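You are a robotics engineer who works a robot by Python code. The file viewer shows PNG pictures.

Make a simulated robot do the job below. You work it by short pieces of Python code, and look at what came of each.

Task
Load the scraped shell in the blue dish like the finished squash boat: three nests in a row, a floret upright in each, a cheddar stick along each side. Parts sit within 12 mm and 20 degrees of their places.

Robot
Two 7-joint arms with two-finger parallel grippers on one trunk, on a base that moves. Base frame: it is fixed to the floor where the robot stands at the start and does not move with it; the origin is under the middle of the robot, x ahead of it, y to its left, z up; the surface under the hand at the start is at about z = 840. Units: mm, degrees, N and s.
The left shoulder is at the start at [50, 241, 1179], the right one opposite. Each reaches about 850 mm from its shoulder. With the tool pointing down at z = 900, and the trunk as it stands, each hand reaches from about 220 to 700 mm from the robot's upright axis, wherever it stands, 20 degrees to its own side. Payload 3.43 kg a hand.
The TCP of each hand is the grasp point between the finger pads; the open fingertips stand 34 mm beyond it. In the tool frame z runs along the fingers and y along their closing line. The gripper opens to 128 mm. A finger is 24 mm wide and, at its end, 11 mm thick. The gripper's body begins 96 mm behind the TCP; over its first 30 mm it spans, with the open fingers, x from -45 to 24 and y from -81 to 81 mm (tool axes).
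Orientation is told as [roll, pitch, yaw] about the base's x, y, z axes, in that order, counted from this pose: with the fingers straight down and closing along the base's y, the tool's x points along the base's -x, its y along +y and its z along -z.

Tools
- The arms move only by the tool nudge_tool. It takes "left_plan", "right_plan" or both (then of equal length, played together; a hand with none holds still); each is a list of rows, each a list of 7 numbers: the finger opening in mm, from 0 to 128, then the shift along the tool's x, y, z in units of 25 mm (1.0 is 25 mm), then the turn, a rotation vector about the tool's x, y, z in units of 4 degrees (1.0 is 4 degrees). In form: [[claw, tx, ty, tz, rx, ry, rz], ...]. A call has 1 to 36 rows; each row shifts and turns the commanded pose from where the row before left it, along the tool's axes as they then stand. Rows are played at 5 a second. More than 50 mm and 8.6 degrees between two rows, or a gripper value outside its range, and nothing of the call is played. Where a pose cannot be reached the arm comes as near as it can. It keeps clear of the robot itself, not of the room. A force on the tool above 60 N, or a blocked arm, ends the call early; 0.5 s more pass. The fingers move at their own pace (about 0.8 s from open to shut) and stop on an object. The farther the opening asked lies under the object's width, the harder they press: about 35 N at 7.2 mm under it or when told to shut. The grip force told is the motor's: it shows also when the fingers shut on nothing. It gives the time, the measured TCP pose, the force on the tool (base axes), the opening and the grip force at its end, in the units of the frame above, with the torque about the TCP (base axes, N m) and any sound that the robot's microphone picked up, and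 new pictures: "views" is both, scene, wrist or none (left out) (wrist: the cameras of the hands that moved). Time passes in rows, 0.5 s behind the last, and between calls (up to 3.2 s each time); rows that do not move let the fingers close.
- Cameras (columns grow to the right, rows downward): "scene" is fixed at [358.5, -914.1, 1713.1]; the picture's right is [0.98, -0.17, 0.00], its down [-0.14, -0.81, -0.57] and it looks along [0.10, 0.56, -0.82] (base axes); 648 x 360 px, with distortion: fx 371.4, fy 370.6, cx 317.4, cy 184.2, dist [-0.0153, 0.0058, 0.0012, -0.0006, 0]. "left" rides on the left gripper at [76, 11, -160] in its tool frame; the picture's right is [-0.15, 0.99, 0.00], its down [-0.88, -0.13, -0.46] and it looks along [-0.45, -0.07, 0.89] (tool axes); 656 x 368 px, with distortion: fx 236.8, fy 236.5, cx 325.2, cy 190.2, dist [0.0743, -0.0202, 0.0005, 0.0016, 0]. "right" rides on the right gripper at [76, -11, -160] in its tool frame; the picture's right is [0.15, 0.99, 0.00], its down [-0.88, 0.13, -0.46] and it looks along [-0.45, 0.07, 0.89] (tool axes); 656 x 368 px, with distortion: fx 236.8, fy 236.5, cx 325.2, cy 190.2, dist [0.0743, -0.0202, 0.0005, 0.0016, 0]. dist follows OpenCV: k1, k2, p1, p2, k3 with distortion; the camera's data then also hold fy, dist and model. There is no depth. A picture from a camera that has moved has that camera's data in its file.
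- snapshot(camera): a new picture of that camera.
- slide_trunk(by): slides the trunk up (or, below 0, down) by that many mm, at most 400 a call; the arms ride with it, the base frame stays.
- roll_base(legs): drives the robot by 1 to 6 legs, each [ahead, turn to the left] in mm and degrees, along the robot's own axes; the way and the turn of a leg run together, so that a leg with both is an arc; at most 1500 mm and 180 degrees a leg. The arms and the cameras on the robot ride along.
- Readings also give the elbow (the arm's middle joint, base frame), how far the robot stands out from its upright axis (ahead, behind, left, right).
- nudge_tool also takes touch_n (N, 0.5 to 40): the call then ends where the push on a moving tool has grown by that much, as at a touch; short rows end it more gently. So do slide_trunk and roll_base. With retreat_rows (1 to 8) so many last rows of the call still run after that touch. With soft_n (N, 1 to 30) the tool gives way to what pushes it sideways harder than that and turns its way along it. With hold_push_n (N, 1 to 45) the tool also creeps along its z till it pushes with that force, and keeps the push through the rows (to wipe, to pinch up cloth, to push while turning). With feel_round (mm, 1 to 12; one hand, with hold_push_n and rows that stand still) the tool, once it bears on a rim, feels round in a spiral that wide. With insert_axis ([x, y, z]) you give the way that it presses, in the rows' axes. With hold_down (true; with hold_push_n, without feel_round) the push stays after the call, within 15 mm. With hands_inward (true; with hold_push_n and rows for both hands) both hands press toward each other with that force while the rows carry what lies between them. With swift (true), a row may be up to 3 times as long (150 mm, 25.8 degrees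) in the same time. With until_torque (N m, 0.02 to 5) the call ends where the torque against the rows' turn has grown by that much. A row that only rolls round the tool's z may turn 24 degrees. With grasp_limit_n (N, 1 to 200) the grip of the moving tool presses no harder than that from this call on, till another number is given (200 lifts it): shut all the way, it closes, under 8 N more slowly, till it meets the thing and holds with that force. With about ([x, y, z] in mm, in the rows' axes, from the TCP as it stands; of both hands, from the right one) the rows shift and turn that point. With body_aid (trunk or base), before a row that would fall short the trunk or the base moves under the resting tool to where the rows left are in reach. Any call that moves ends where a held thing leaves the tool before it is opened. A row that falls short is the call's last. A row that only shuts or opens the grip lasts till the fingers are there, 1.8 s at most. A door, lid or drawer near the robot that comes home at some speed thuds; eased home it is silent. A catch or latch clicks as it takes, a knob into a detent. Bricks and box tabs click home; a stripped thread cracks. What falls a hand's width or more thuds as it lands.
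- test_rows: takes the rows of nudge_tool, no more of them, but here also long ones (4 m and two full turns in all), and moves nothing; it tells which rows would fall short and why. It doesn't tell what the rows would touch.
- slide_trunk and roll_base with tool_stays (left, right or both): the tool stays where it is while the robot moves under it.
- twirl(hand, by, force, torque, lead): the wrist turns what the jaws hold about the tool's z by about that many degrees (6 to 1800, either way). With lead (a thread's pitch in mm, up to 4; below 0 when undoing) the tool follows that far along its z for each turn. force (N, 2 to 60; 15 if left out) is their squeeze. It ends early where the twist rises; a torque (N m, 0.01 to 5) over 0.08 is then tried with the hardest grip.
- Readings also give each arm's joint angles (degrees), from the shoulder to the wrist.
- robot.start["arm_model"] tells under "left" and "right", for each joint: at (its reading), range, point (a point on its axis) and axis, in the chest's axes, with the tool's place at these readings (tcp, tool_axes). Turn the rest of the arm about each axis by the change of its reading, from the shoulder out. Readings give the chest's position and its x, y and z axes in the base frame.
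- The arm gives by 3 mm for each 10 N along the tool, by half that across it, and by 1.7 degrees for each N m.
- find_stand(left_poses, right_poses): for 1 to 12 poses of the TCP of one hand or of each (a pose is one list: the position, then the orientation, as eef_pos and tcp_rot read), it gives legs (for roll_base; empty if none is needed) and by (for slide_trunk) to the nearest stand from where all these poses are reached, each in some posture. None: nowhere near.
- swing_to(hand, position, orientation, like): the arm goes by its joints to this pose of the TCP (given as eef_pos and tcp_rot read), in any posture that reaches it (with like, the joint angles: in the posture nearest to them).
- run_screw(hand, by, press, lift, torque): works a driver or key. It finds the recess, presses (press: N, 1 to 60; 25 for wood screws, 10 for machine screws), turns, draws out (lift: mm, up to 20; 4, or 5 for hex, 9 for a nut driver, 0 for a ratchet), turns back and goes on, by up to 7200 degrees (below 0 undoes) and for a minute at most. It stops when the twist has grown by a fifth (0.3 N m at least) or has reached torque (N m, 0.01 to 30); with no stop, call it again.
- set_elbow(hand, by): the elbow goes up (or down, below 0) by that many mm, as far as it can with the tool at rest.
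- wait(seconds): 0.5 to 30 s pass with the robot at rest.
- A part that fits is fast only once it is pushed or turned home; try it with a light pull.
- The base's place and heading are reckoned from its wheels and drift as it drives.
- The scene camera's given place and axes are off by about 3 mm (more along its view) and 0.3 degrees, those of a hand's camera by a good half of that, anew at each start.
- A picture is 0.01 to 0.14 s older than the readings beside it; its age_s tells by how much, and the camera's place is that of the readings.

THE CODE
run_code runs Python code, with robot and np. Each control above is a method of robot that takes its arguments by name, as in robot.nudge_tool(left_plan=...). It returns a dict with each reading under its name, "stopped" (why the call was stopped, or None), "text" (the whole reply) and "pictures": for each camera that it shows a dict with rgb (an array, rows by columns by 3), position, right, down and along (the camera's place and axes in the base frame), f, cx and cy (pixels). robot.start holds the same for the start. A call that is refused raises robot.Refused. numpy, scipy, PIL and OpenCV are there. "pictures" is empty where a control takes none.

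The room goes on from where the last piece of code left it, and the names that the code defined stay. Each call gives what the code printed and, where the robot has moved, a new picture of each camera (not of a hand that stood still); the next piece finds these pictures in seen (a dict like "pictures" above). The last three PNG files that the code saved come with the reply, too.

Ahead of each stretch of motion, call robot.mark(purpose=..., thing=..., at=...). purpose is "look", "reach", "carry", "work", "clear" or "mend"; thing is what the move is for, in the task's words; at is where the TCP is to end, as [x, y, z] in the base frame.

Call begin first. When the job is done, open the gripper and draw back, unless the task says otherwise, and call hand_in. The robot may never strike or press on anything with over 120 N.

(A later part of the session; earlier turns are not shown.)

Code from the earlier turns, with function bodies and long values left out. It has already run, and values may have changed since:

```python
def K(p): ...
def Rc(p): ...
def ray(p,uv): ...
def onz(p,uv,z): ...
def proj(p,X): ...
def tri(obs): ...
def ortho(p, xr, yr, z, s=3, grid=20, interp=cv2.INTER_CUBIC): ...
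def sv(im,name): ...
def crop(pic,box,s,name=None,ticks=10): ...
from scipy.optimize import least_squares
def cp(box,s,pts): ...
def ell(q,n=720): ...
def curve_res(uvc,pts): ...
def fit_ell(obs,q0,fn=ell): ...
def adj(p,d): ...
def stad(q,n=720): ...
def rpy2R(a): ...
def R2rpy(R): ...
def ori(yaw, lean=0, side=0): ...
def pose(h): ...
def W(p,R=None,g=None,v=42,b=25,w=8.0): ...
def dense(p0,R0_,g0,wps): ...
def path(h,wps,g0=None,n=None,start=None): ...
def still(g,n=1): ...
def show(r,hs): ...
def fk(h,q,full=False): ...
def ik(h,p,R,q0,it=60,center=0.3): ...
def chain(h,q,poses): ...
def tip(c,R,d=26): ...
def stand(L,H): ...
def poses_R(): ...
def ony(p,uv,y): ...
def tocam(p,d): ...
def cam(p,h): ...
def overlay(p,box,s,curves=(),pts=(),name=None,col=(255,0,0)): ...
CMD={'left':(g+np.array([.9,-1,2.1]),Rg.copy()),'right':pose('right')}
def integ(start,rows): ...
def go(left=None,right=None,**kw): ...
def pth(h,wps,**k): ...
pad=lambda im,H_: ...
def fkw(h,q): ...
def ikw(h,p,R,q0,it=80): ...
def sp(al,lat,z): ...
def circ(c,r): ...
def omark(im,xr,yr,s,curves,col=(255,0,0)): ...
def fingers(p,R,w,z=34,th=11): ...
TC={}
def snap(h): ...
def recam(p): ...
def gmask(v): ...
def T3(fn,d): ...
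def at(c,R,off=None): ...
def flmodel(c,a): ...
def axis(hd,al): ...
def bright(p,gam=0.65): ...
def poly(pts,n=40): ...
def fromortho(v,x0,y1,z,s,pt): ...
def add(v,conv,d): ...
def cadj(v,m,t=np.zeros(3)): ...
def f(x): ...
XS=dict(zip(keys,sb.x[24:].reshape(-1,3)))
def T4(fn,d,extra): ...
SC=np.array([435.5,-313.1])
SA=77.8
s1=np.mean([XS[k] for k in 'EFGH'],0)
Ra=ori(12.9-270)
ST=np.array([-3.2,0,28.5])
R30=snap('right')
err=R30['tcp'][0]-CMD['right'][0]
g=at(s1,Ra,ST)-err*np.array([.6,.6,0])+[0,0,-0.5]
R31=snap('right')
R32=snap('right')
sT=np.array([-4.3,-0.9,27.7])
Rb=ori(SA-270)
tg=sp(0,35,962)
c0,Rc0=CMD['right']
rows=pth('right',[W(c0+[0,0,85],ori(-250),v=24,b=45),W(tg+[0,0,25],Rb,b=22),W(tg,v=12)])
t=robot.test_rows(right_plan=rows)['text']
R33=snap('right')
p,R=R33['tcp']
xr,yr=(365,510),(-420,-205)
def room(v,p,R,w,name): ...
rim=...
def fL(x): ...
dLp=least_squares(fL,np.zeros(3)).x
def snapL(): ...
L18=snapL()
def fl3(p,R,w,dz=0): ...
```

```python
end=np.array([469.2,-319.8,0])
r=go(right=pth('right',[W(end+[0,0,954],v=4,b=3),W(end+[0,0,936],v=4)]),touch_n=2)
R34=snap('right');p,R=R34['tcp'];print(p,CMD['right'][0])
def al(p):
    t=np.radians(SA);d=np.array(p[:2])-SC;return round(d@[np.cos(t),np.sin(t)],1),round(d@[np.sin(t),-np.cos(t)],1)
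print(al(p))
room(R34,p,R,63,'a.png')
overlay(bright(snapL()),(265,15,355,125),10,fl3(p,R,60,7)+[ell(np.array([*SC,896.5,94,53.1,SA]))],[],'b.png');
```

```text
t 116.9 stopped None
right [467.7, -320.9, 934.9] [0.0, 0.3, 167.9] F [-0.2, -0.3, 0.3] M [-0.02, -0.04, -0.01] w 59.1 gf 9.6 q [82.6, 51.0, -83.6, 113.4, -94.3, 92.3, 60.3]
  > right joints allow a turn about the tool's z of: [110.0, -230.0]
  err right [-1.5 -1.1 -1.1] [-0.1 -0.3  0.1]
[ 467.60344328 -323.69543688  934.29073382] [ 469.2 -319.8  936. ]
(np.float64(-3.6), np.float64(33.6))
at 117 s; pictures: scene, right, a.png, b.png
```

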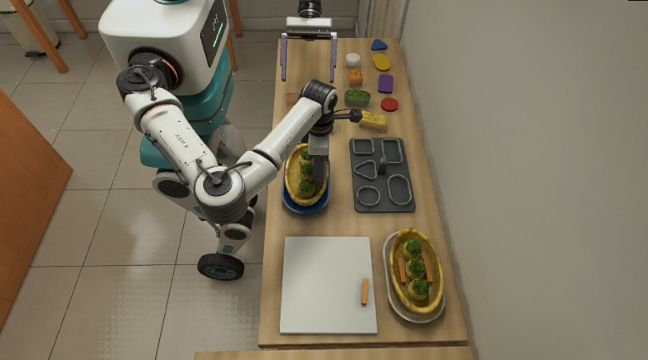

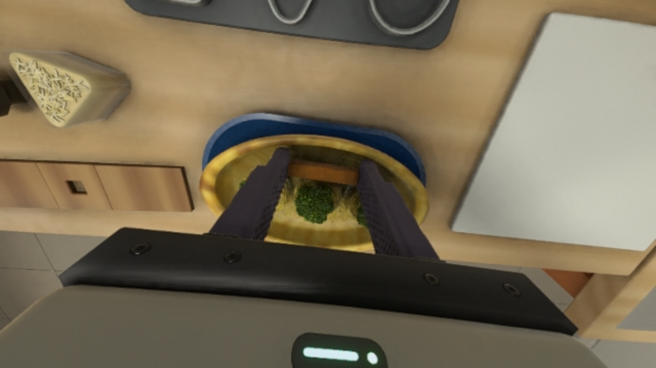

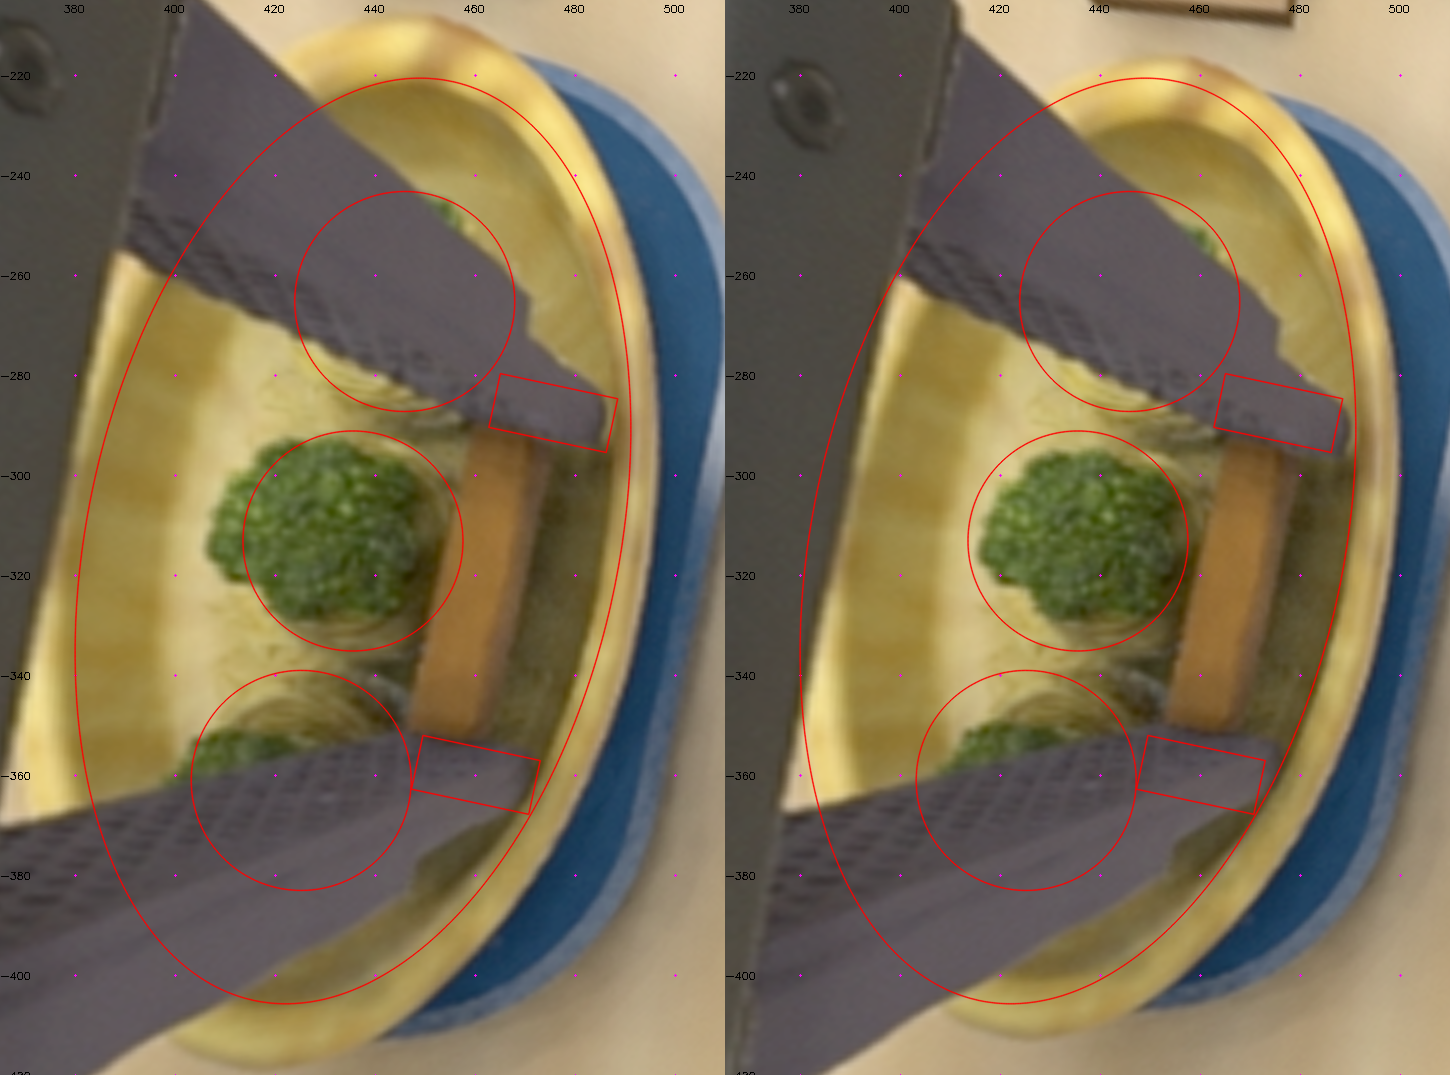

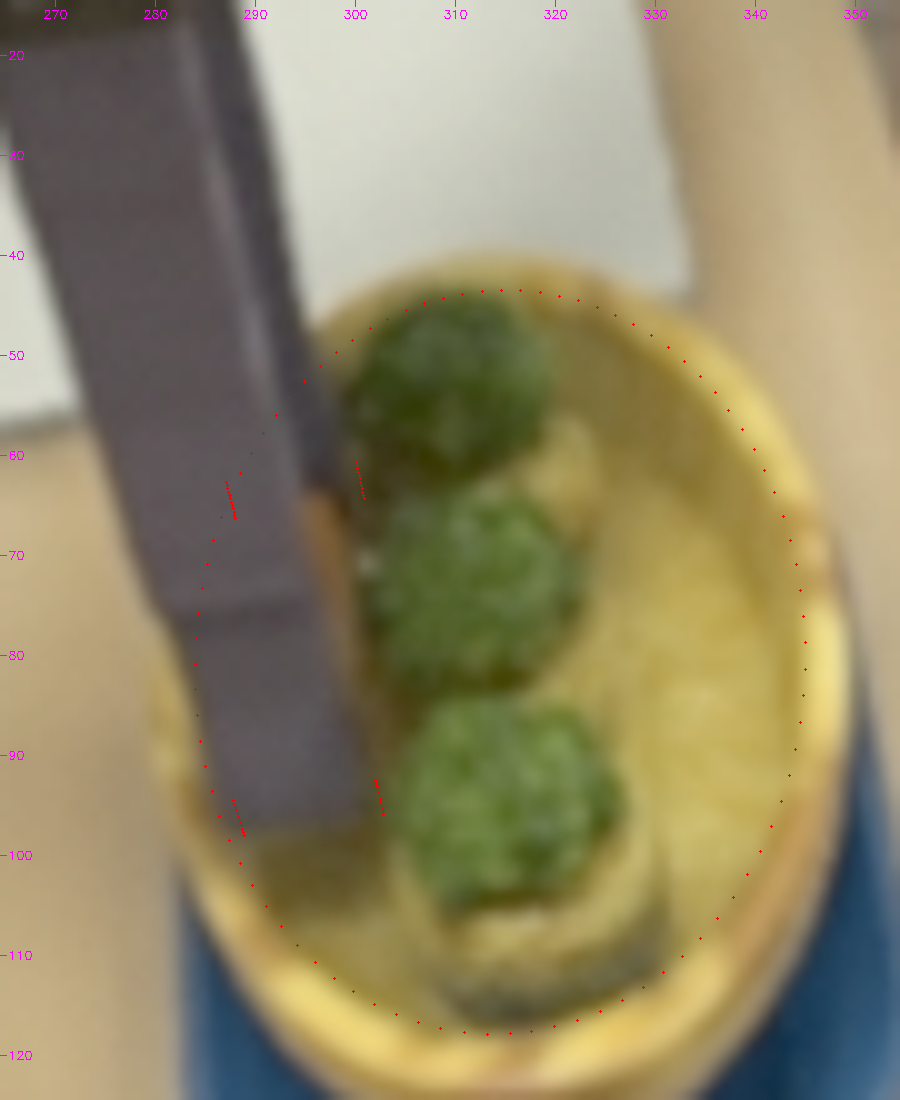

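```python
print(TC['right'][0])
c0,Rc0=CMD['right'];d=sp(2.7,-0.4,0)-sp(0,0,0)
r=go(right=pth('right',[W(c0+d+[0,0,-1],v=2,b=1),W(c0+d+[0,0,-7],v=2)]),touch_n=1.8)
if r['stopped']:CMD['right']=(np.array([*(c0+d)[:2],r['right_eef_pos'][2]+1]),Rc0)
R35=snap('right');p,R=R35['tcp'];print(p,al(p),'stick bottom',(p+R@(sT+[0,0,12])).round(1),al(p+R@sT))
room(R35,p,R,63,'a.png')
crop(bright(snapL()),(265,35,355,125),10,'b.png');
```

```text
[  75.97756645  -12.95482506 -158.92338376]
t 118.3 stopped None
right [468.2, -318.3, 928.6] [0.0, 0.4, 167.9] F [-0.4, -0.1, 0.6] M [0.04, -0.04, 0.01] w 59.1 gf 9.3 q [81.9, 50.8, -83.9, 113.7, -95.1, 91.6, 60.7]
  > right joints allow a turn about the tool's z of: [110.0, -230.0]
  err right [-1.2 -1.2 -0.4] [-0.1 -0.4  0.1]
[ 468.29988718 -321.08679973  928.35722482] (np.float64(-0.9), np.float64(33.7)) stick bottom [ 464.7 -319.3  888.6] (np.float64(0.1), np.float64(29.7))
at 118 s; pictures: scene, right, a.png, b.png
```

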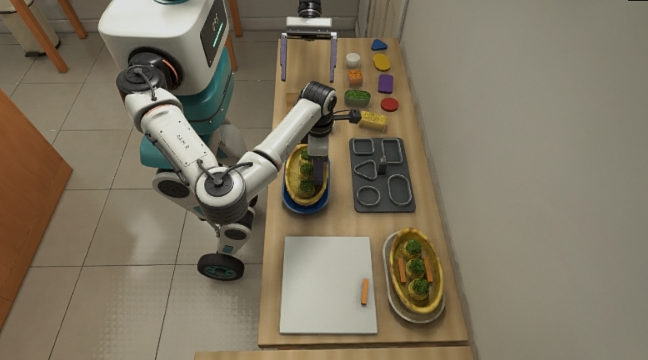

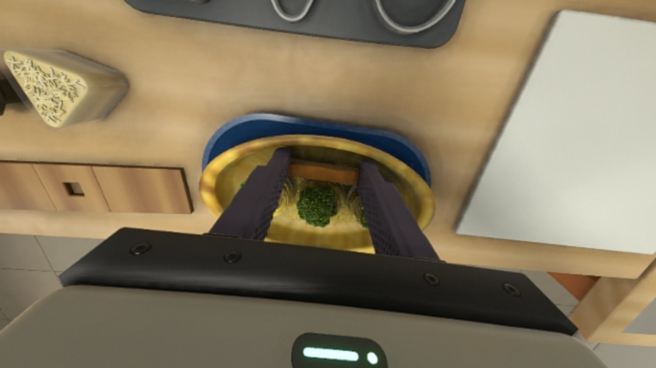

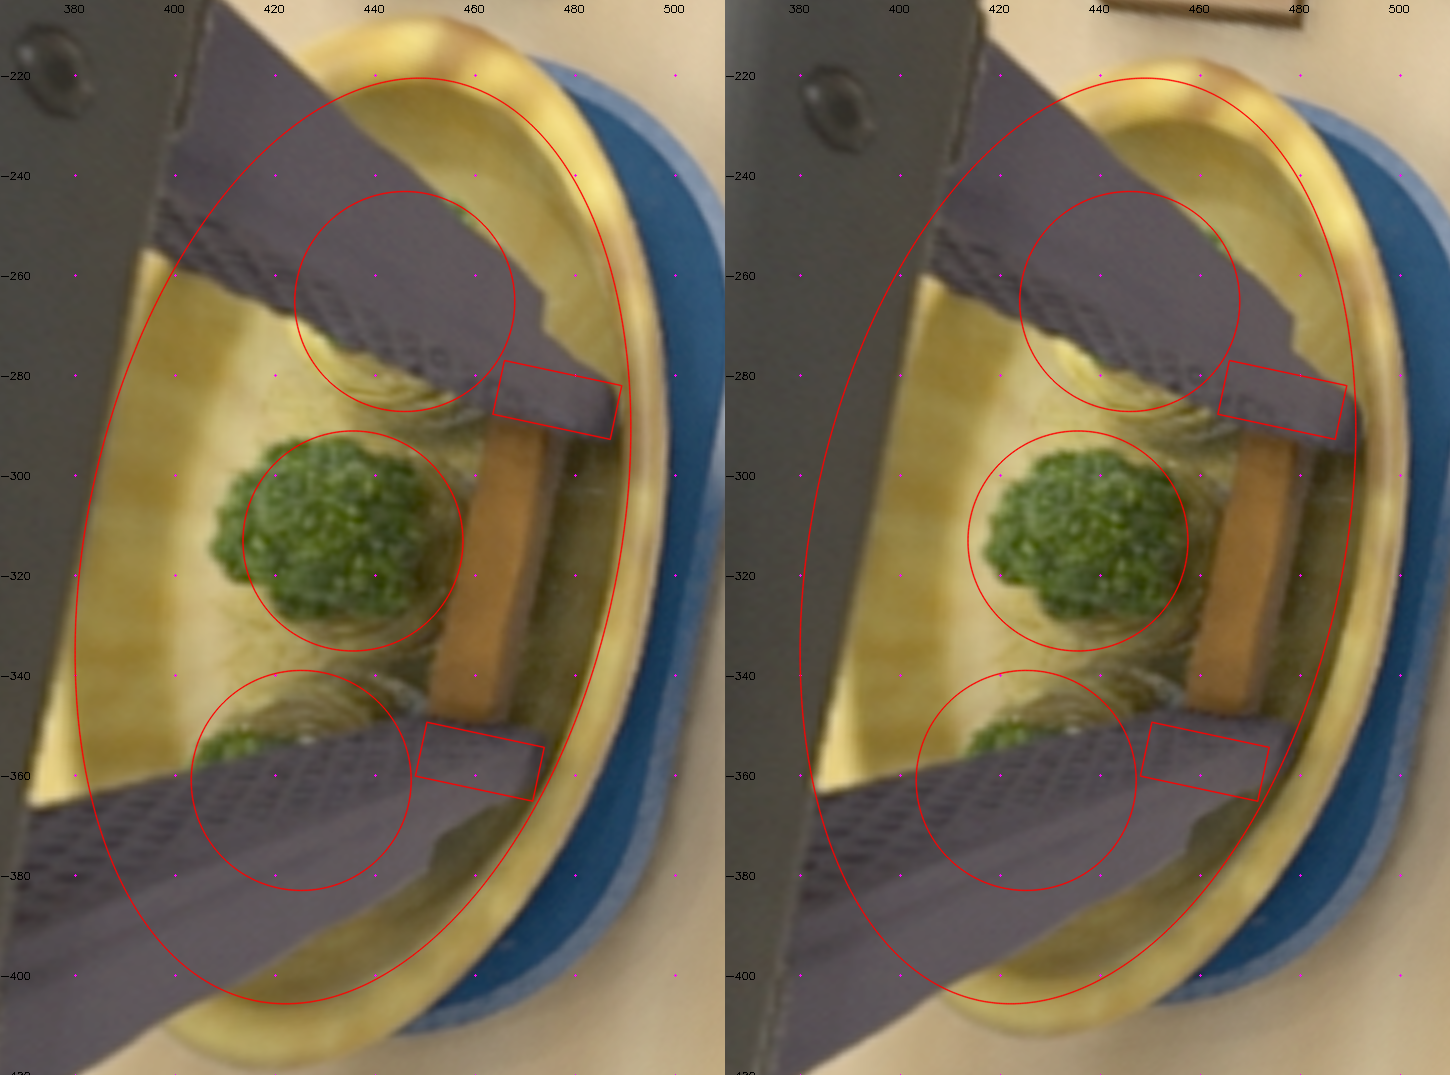

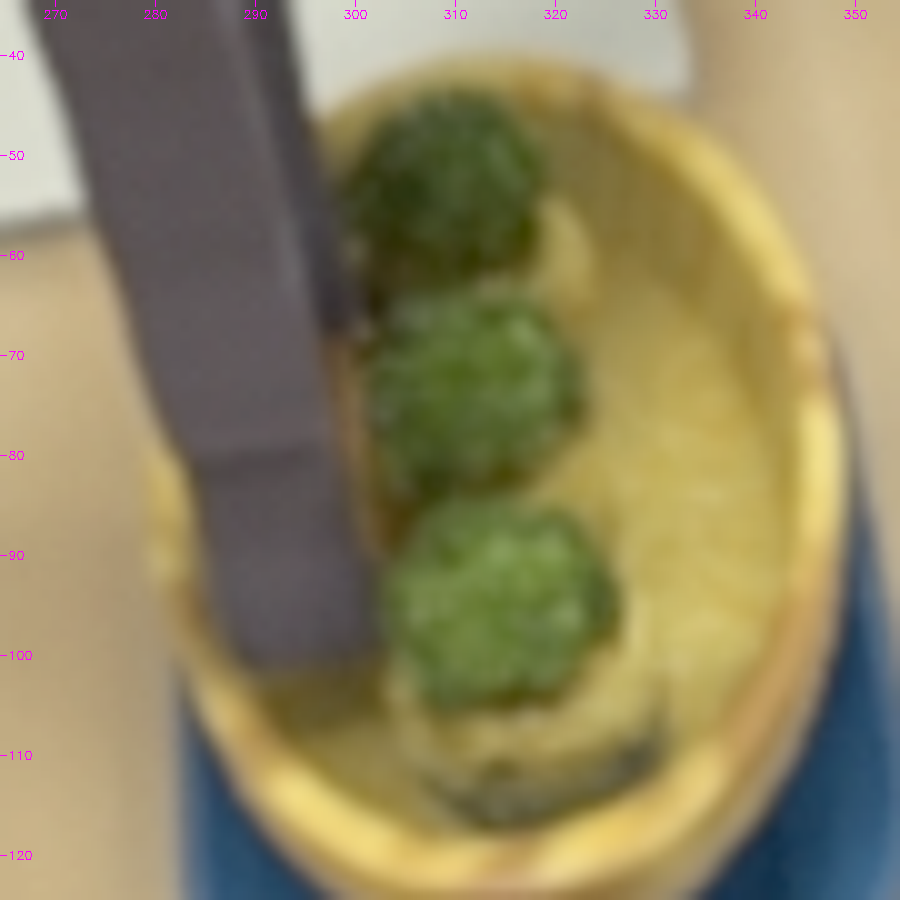

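```python
c0,Rc0=CMD['right']
s2=np.mean([XS[k] for k in 'ABCD'],0);Ra=ori(70.1-270)
ST=np.array([3.0,0,28.3])
g=at(s2,Ra,ST);pre=g+[0,0,32]
rows=pth('right',[W(c0+[0,0,34],g=63.5,v=10,b=0),W(c0+[0,0,62],g=63.5,v=25,b=26),W(pre+[0,0,60],Ra,g=76,b=35),W(pre,Ra,v=18)],g0=63.5)
t=robot.test_rows(right_plan=rows)['text'];print(len(rows),t)
if 'short' not in t:
    robot.mark(purpose='clear',thing='cheddar stick',at=list(c0+[0,0,50]))
    r=go(right=still(63.5,2))
    R36=snap('right');sv(R36['rgb'],'b.png')
    robot.mark(purpose='reach',thing='cheddar stick',at=list(g))
    r=go(right=rows)
R37=snap('right');print(R37['tcp'][0],CMD['right'][0])
a=overlay(R37,(265,110,385,200),9,[poly([XS[k] for k in 'ABCD'],20)],[])
L19=snapL();b=crop(bright(L19),(275,35,360,125),9)
sv(np.hstack([a,b]),'a.png')
```

```text
17 every row is in reach
t 119.1 stopped None
right [467.9, -318.3, 928.7] [0.5, 0.3, 167.9] F [-0.3, -1.2, 0.4] M [-0.01, -0.01, 0.06] w 63.0 gf 0.0 q [82.0, 50.5, -84.1, 113.7, -95.3, 92.1, 61.1]
  > right joints allow a turn about the tool's z of: [110.0, -230.0]
  err right [-1.5 -1.2 -0.3] [-0.6 -0.2  0.1]
t 123.1 stopped None
right [517.6, -652.9, 918.0] [0.3, 0.3, 160.3] F [0.2, 0.7, 0.5] M [0.01, -0.01, 0.0] w 75.4 gf 0.0 q [82.7, 54.1, -81.6, 50.2, -95.3, 88.9, 1.7]
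  > right joints allow a turn about the tool's z of: [170.0, -170.0]
  err right [ 1.7 -2.1 -0.4] [-0.4 -0.2  0.2]
[ 516.05611147 -655.46926323  918.86305368] [ 515.92591745 -650.80267067  918.40646852]
at 123 s; pictures: scene, right, b.png, a.png
```

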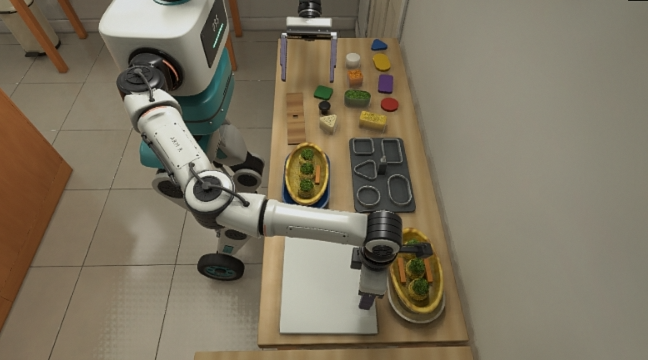

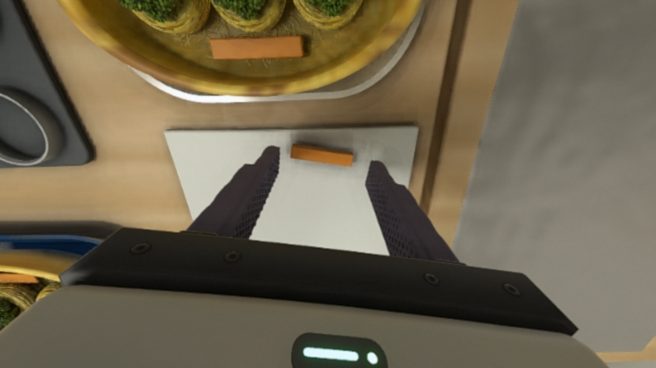

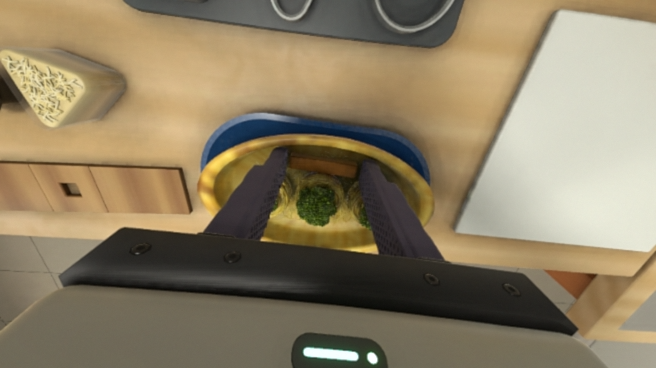

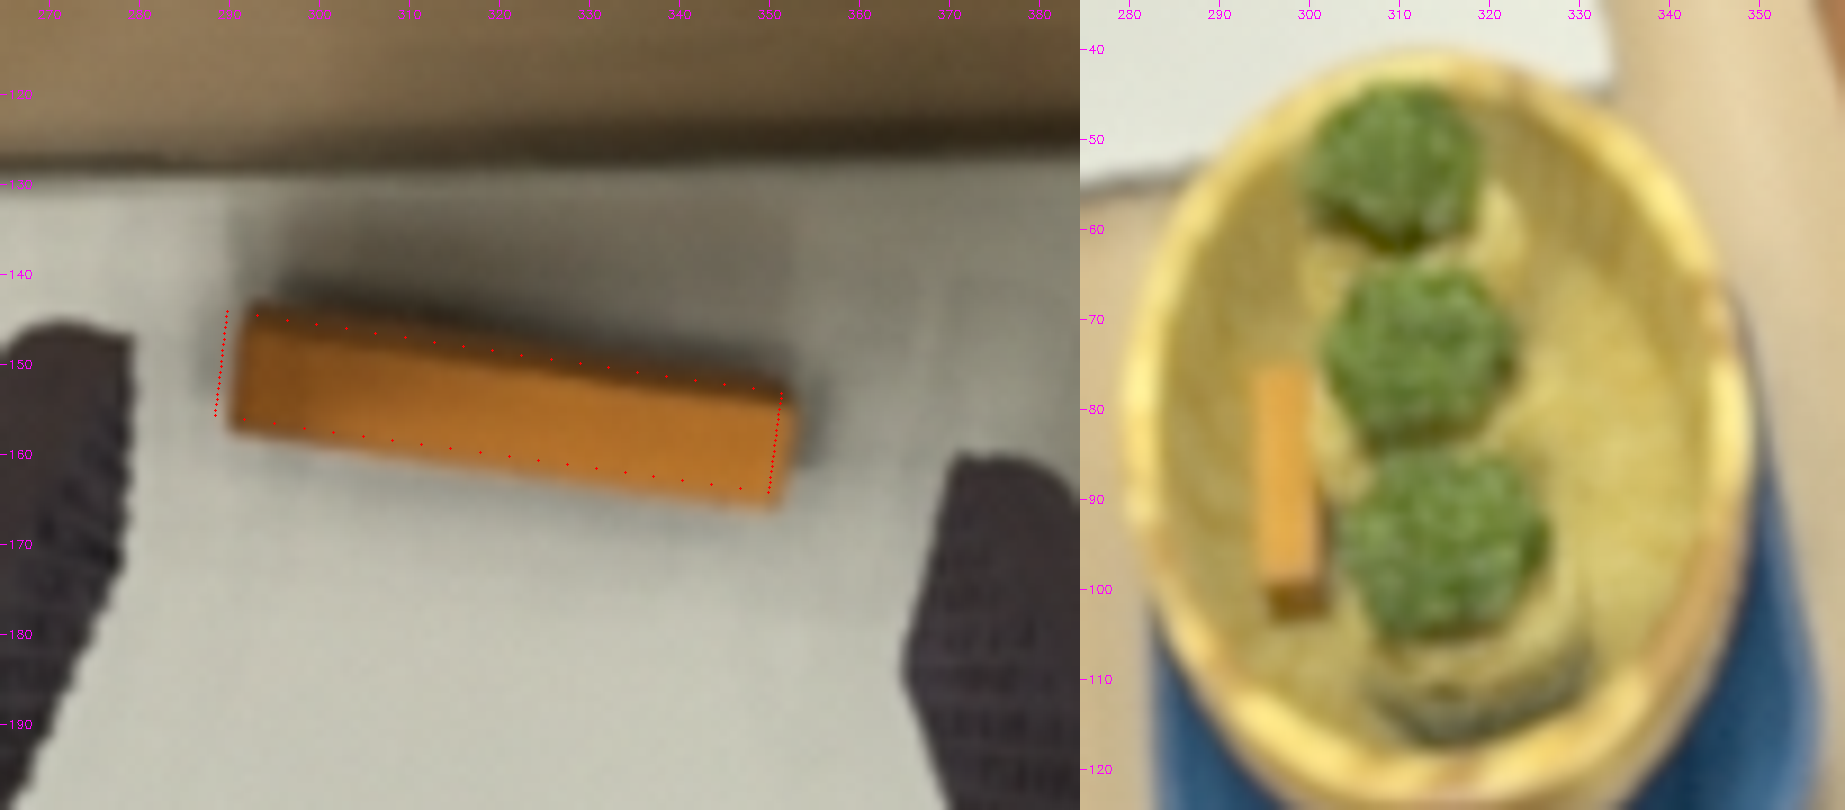

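```python
dd=Ra@np.array([-1.6,1.2,0]);s2c=s2+dd
err=R37['tcp'][0]-CMD['right'][0]
g=at(s2c,Ra,ST)-err*np.array([.85,.85,0.5])
r=go(right=pth('right',[W(g,v=8)]))
R38=snap('right');p,R=R38['tcp'];sT=R.T@(s2c-p);print('stick in tool',sT)
if sT[2]<30.2:
    r=go(right=still(40,1),grasp_limit_n=9)
R39=snap('right');p,R=R39['tcp'];print(R.T@(s2c-p))
sv(np.hstack([overlay(bright(v),(270,130,380,200),8,[poly([XS[k]+dd for k in 'ABCD'],20)],[]) for v in (R38,R39)]),'a.png')
```

```text
t 124.6 stopped None
right [514.1, -650.3, 886.7] [0.4, 0.3, 160.2] F [0.7, -0.2, 0.4] M [0.0, 0.01, -0.01] w 75.4 gf 0.0 q [79.0, 54.2, -81.8, 50.8, -94.9, 85.1, 2.3]
  > right joints allow a turn about the tool's z of: [170.0, -170.0]
  err right [ 0.2 -2.9  0.5] [-0.5 -0.1  0.1]
stick in tool [ 1.78688157  0.54267813 26.72926521]
t 126.1 stopped None
right [514.1, -650.3, 886.5] [0.4, 0.3, 160.2] F [0.4, 0.4, -0.8] M [-0.01, -0.02, 0.04] w 59.6 gf 7.2 q [78.9, 54.2, -81.8, 50.8, -94.9, 85.1, 2.3]
  > right joints allow a turn about the tool's z of: [170.0, -170.0]
  err right [ 0.2 -2.9  0.3] [-0.5 -0.1  0.1]
[ 1.8225284   0.55868058 26.5418811 ]
at 126 s; pictures: scene, right, a.png
```

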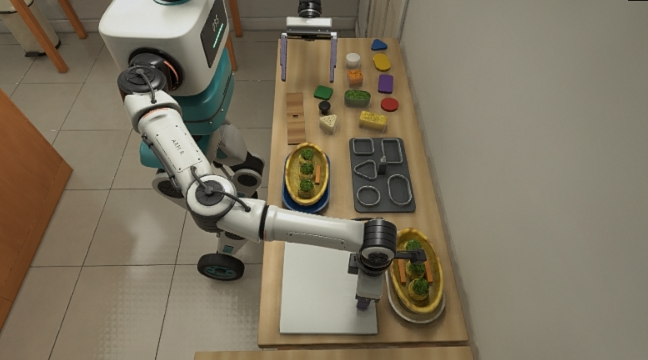

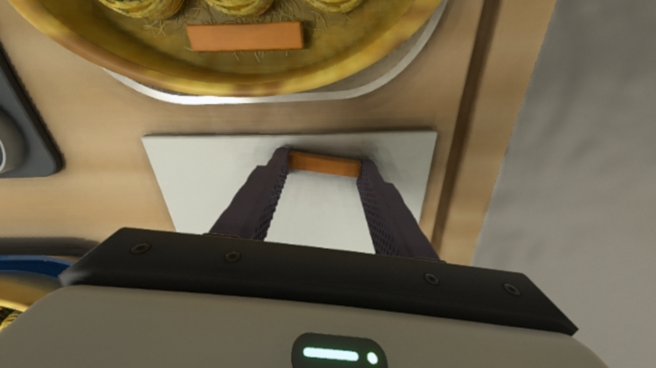

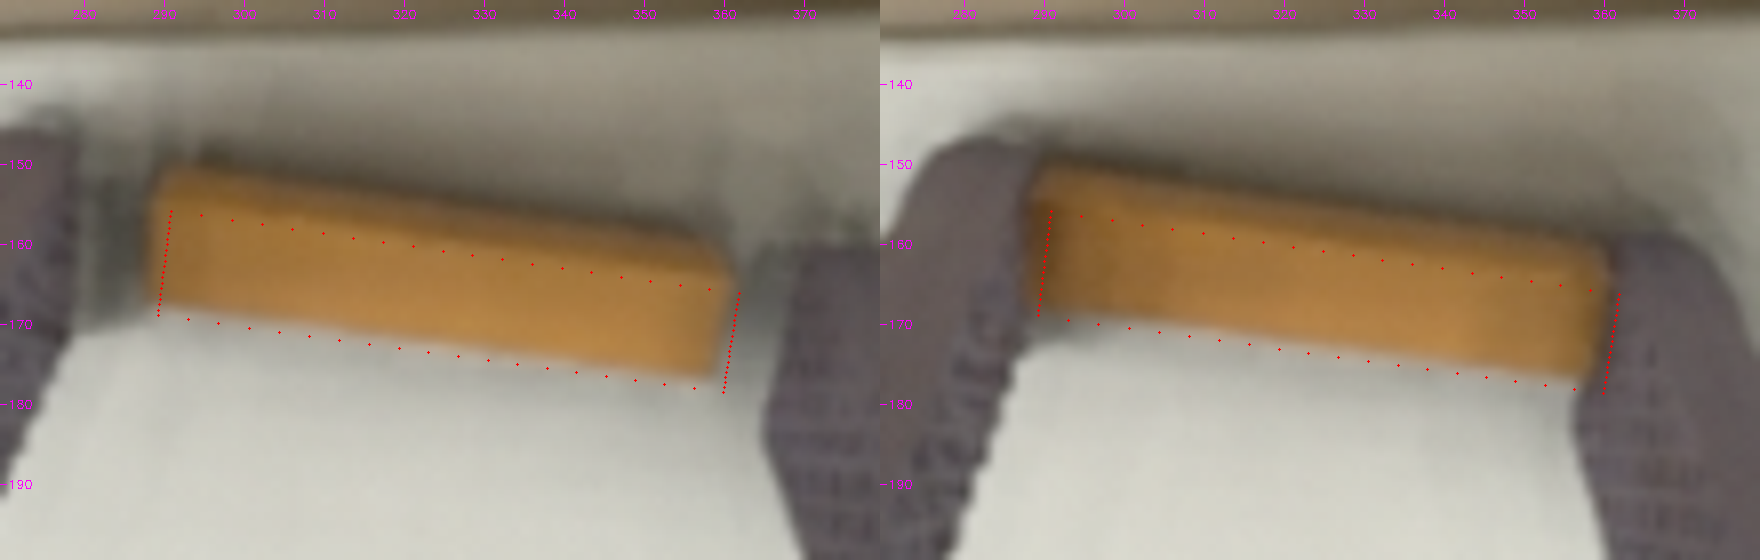

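```python
sT=np.array([3.2,-0.9,26.6]);SC=np.array([436.0,-313.3])
Rb=ori(SA-270);tg=sp(0,-33.8,963)+[1.2,4.0,0]
c0,Rc0=CMD['right']
rows=pth('right',[W(c0+[0,0,90],v=24,b=45),W(tg+[0,0,25],Rb,b=22),W(tg,v=12)])
t=robot.test_rows(right_plan=rows)['text'];print(len(rows),t)
if 'short' not in t:
    robot.mark(purpose='carry',thing='cheddar stick',at=list(tg-[0,0,34]))
    r=go(right=rows)
R40=snap('right');p,R=R40['tcp'];print(p,CMD['right'][0],R2rpy(R),al(p))
room(R40,p,R,63,'a.png')
overlay(bright(snapL()),(270,15,360,125),10,fl3(p,R,60,31)+[ell(np.array([*SC,896.5,94,53.1,SA]))],[],'b.png');
```

```text
16 every row is in reach
t 129.7 stopped None
right [402.5, -305.6, 961.4] [0.2, 0.1, 168.0] F [0.0, -0.2, 0.0] M [-0.01, 0.04, -0.01] w 59.6 gf 7.6 q [85.6, 57.0, -82.1, 128.4, -89.5, 94.8, 69.3]
  > right joints allow a turn about the tool's z of: [100.0, -240.0]
  err right [-1.7 -3.4 -1.6] [-0.2 -0.1  0.2]
[ 403.16271206 -307.73173987  959.25919587] [ 404.16334277 -302.15722188  963.        ] [-7.73348596e-02  3.03387380e-01  1.67918174e+02] (np.float64(-1.5), np.float64(-33.3))
at 130 s; pictures: scene, right, a.png, b.png
```

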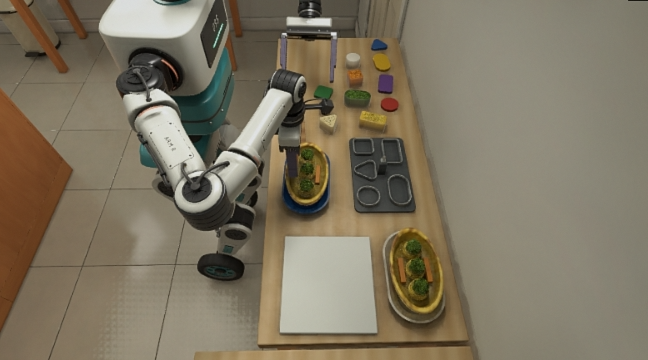

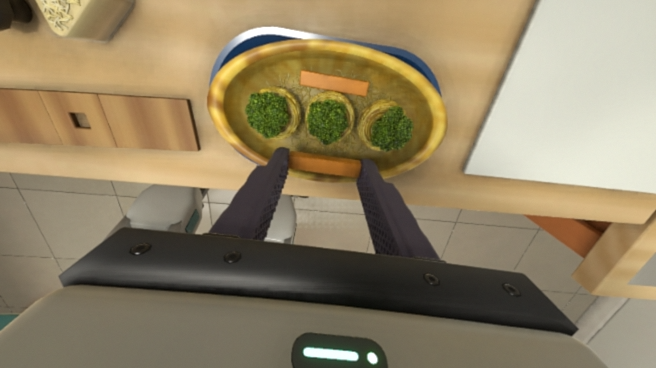

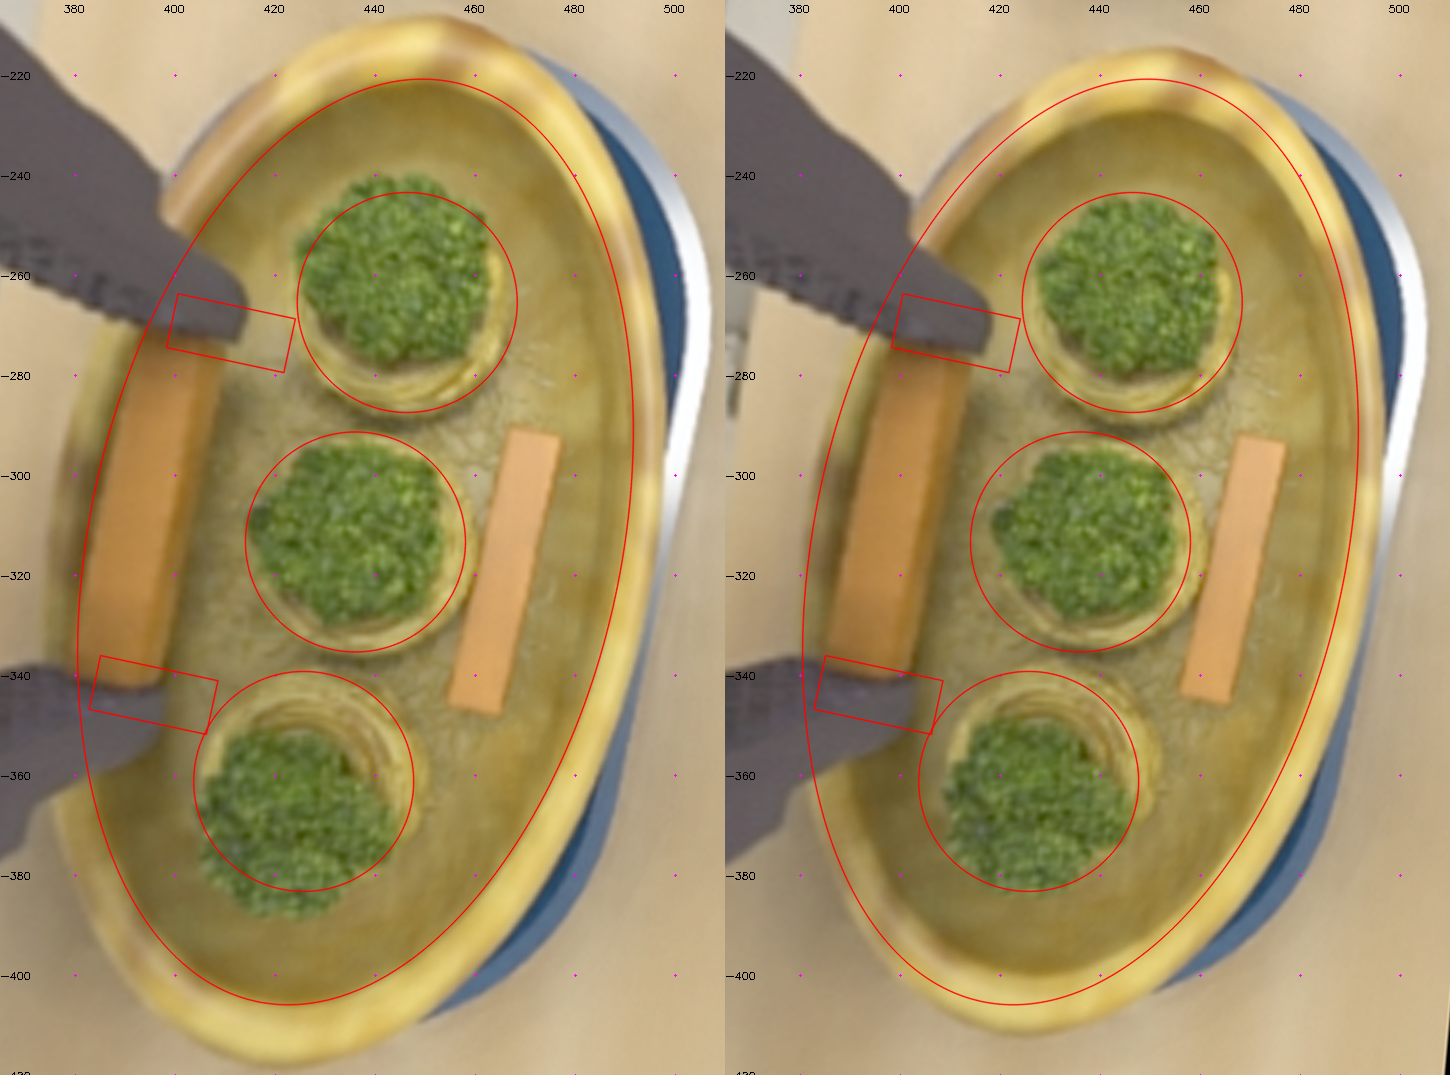

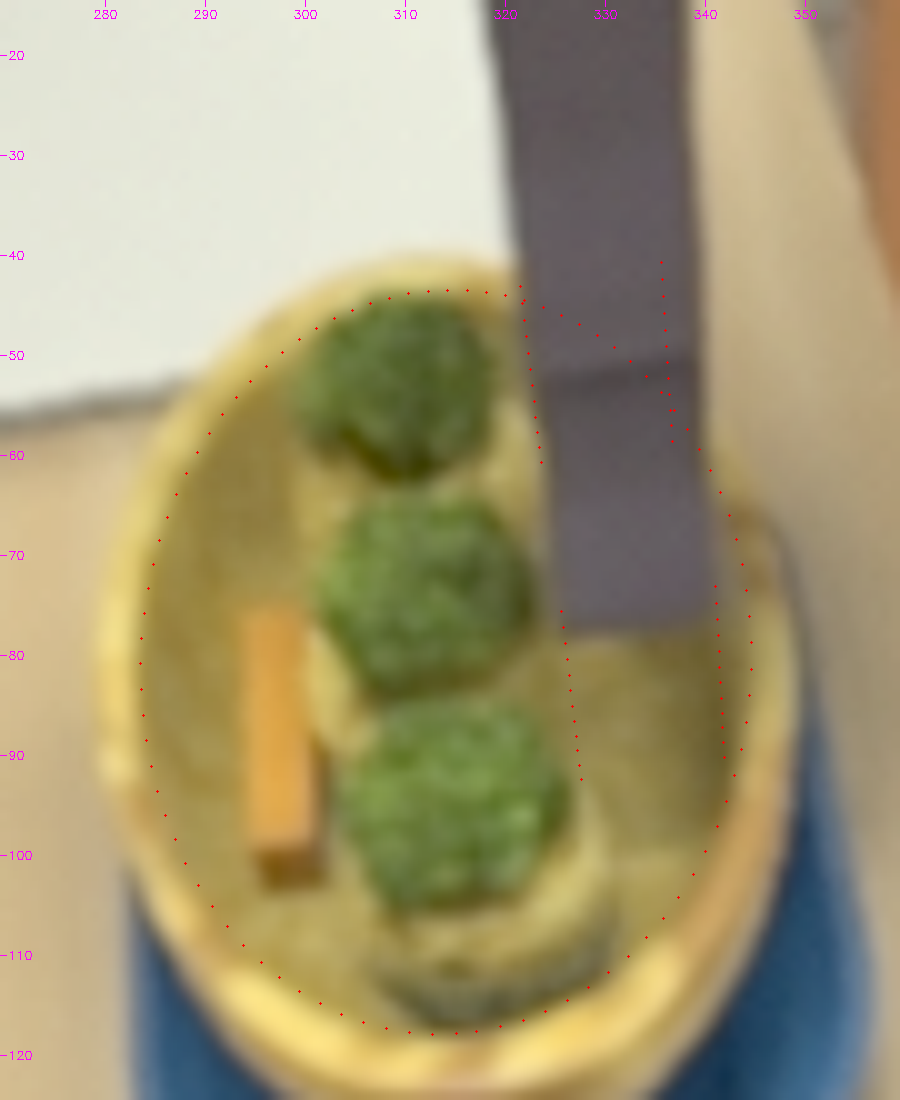

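```python
c0,Rc0=CMD['right'];d=sp(1.5,-0.4,0)-sp(0,0,0)
r=go(right=pth('right',[W(c0+d+[0,0,-7],v=4,b=3),W(c0+d+[0,0,-32],v=4)]),touch_n=1.8)
if r['stopped']:CMD['right']=(np.array([*(c0+d)[:2],r['right_eef_pos'][2]+1]),Rc0)
R41=snap('right');p,R=R41['tcp'];print(p,al(p),'stick bottom',(p+R@(sT+[0,0,12])).round(1),al(p+R@sT))
room(R41,p,R,63,'a.png')
crop(bright(snapL()),(270,35,360,125),10,'b.png');
```

```text
t 132.2 stopped stopped in row 9 (right hand): the force on the tool changed by as much as was asked; the commanded pose now lies on the row's line, as far along as the tool got
right [403.2, -301.1, 931.0] [0.2, 0.2, 167.9] F [1.4, 0.1, -0.2] M [0.0, 0.0, 0.0] w 59.6 gf 7.7 q [82.0, 56.5, -84.2, 128.5, -94.2, 92.0, 69.9]
  > right joints allow a turn about the tool's z of: [100.0, -240.0]
  > stopped in row 9 (right hand): the force on the tool changed by as much as was asked; the commanded pose now lies on the row's line, as far along as the tool got
  err right [0. 0. 0.] [0. 0. 0.]
[ 402.84720812 -303.39369564  930.90831652] (np.float64(2.7), np.float64(-34.5)) stick bottom [ 406.4 -303.3  892.3] (np.float64(3.6), np.float64(-31.1))
at 132 s; pictures: scene, right, a.png, b.png
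```

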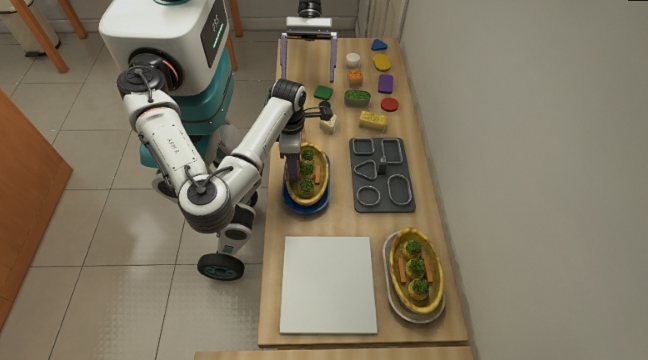

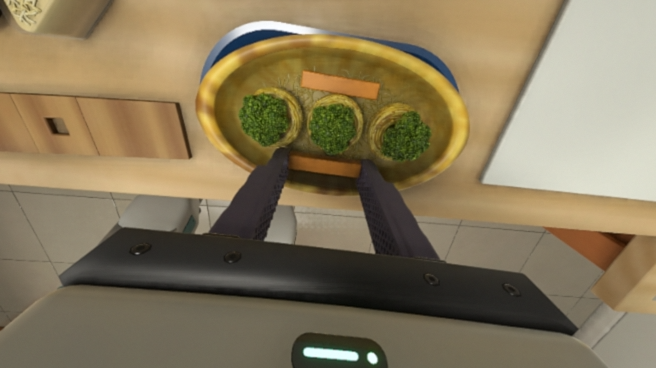

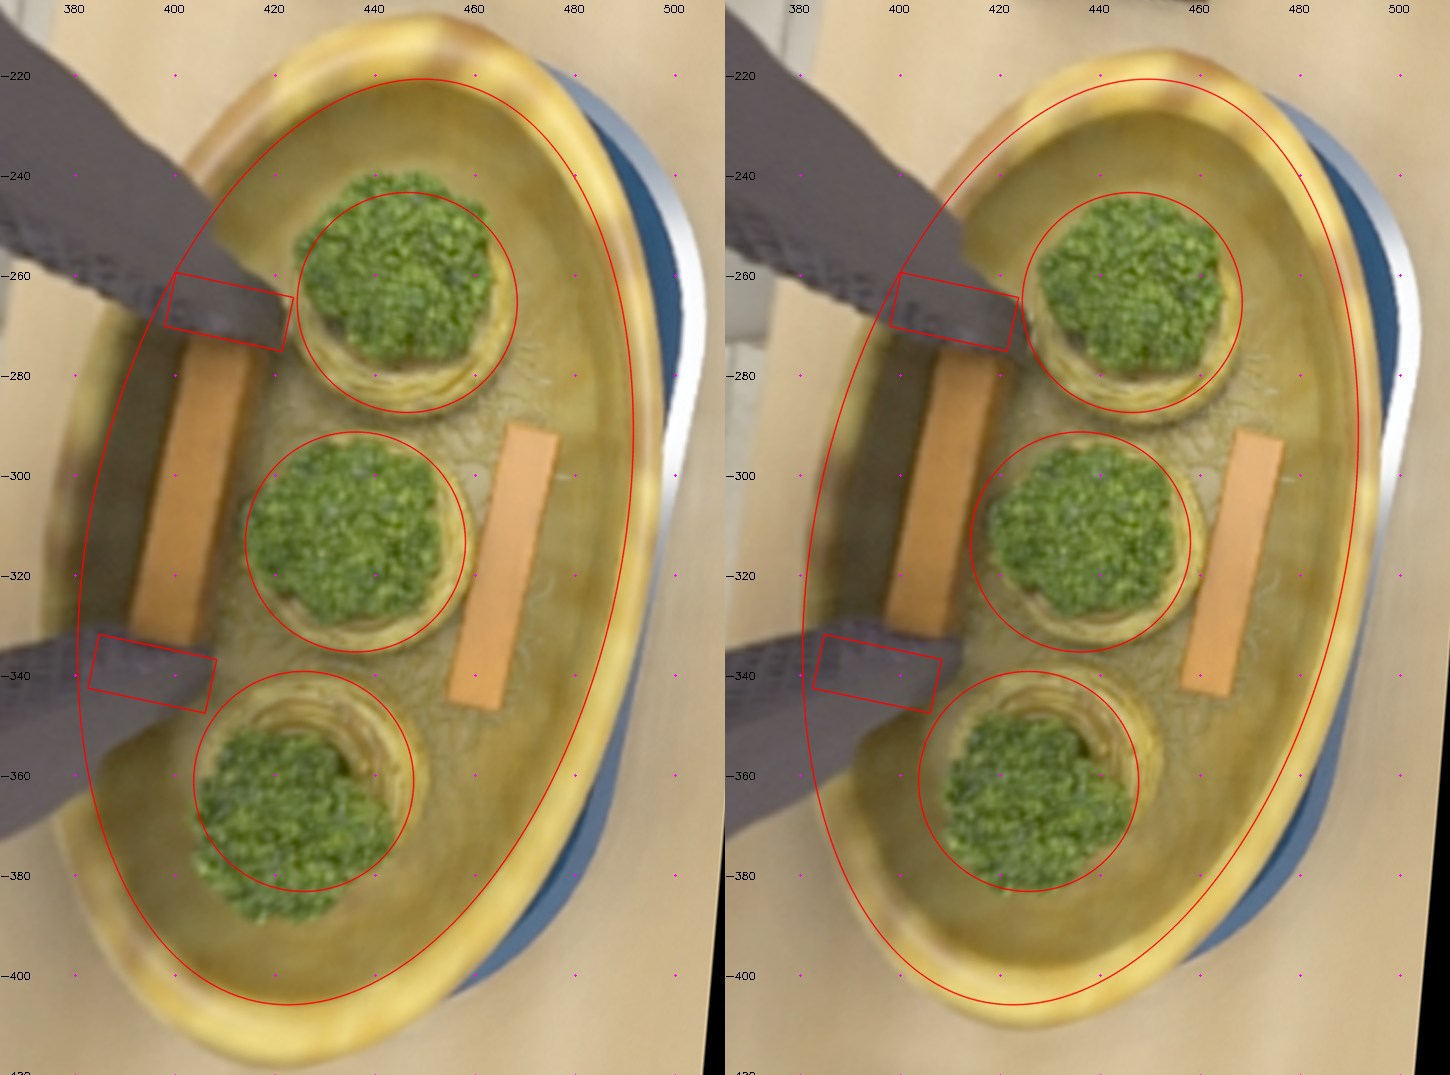

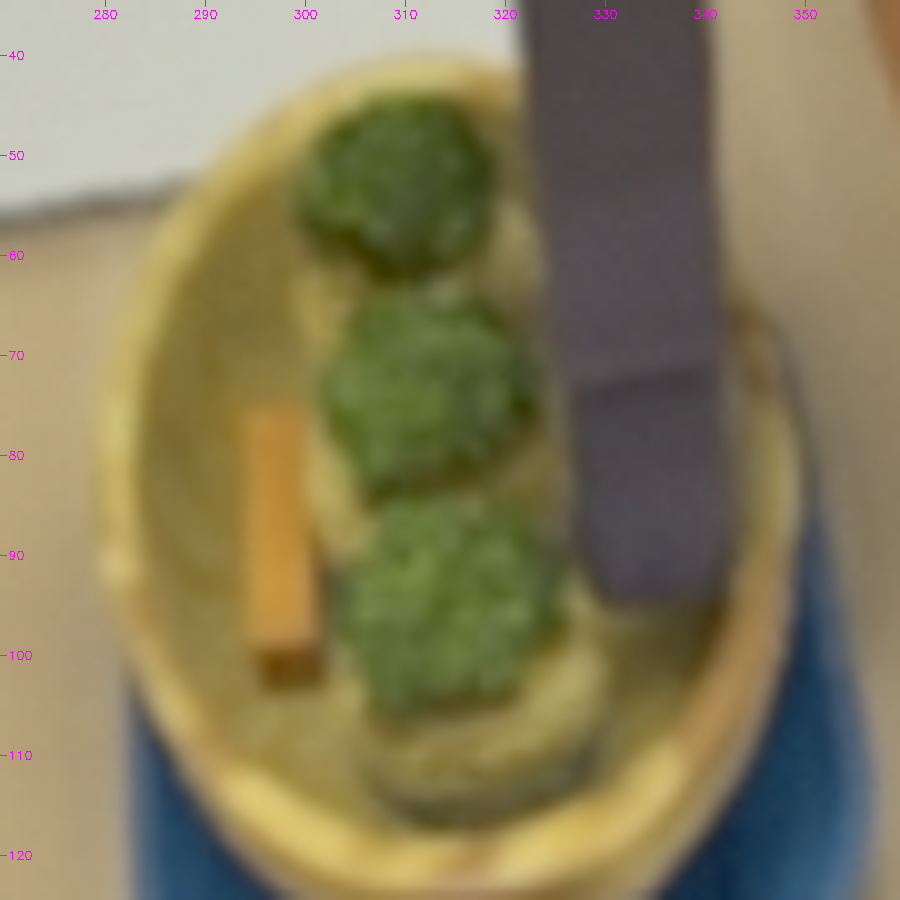

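```python
c0,Rc0=CMD['right'];d=sp(-2.8,1.0,0)-sp(0,0,0)
r=go(right=pth('right',[W(c0+d,v=2,b=1),W(c0+d+[0,0,-3.5],v=2)]),touch_n=1.8)
if r['stopped']:CMD['right']=(np.array([*(c0+d)[:2],r['right_eef_pos'][2]+1]),Rc0)
R42=snap('right');p,R=R42['tcp'];print(p,al(p),'stick bottom',(p+R@(sT+[0,0,12])).round(1),al(p+R@sT))
c0,Rc0=CMD['right']
if abs(al(p)[0])<2.5 and -35<al(p)[1]<-32:
    robot.mark(purpose='clear',thing='cheddar stick',at=list(c0+[0,0,75]))
    r=go(right=still(63.5,2)+pth('right',[W(c0+[0,0,34],g=63.5,v=10,b=0),W(c0+[0,0,75],g=100,v=20)],g0=63.5))
R43=snap('right');p,R=R43['tcp']
room(R43,p,R,100,'a.png')
crop(bright(snapL()),(270,35,360,125),10,'b.png');
```

```text
t 133.3 stopped None
right [403.2, -304.1, 928.9] [0.1, 0.2, 168.0] F [-0.1, 0.4, -0.5] M [-0.02, -0.04, 0.03] w 59.6 gf 7.6 q [81.6, 57.0, -84.4, 128.3, -94.6, 91.7, 69.2]
  > right joints allow a turn about the tool's z of: [100.0, -240.0]
  err right [-1.3 -0.5  0.4] [-0.1 -0.2  0.2]
[ 402.71897086 -306.77485745  928.9761568 ] (np.float64(-0.7), np.float64(-33.9)) stick bottom [ 406.3 -306.6  890.4] (np.float64(0.2), np.float64(-30.5))
t 135.6 stopped None
right [404.4, -304.4, 1003.2] [0.2, 0.4, 167.8] F [1.0, 0.1, 0.1] M [0.0, 0.02, 0.0] w 99.7 gf 0.1 q [89.6, 55.8, -77.4, 127.2, -83.1, 100.0, 70.1]
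  > right joints allow a turn about the tool's z of: [100.0, -240.0]
  err right [-0.1 -0.8 -0.3] [-0.3 -0.3 -0. ]
at 136 s; pictures: scene, right, a.png, b.png
```

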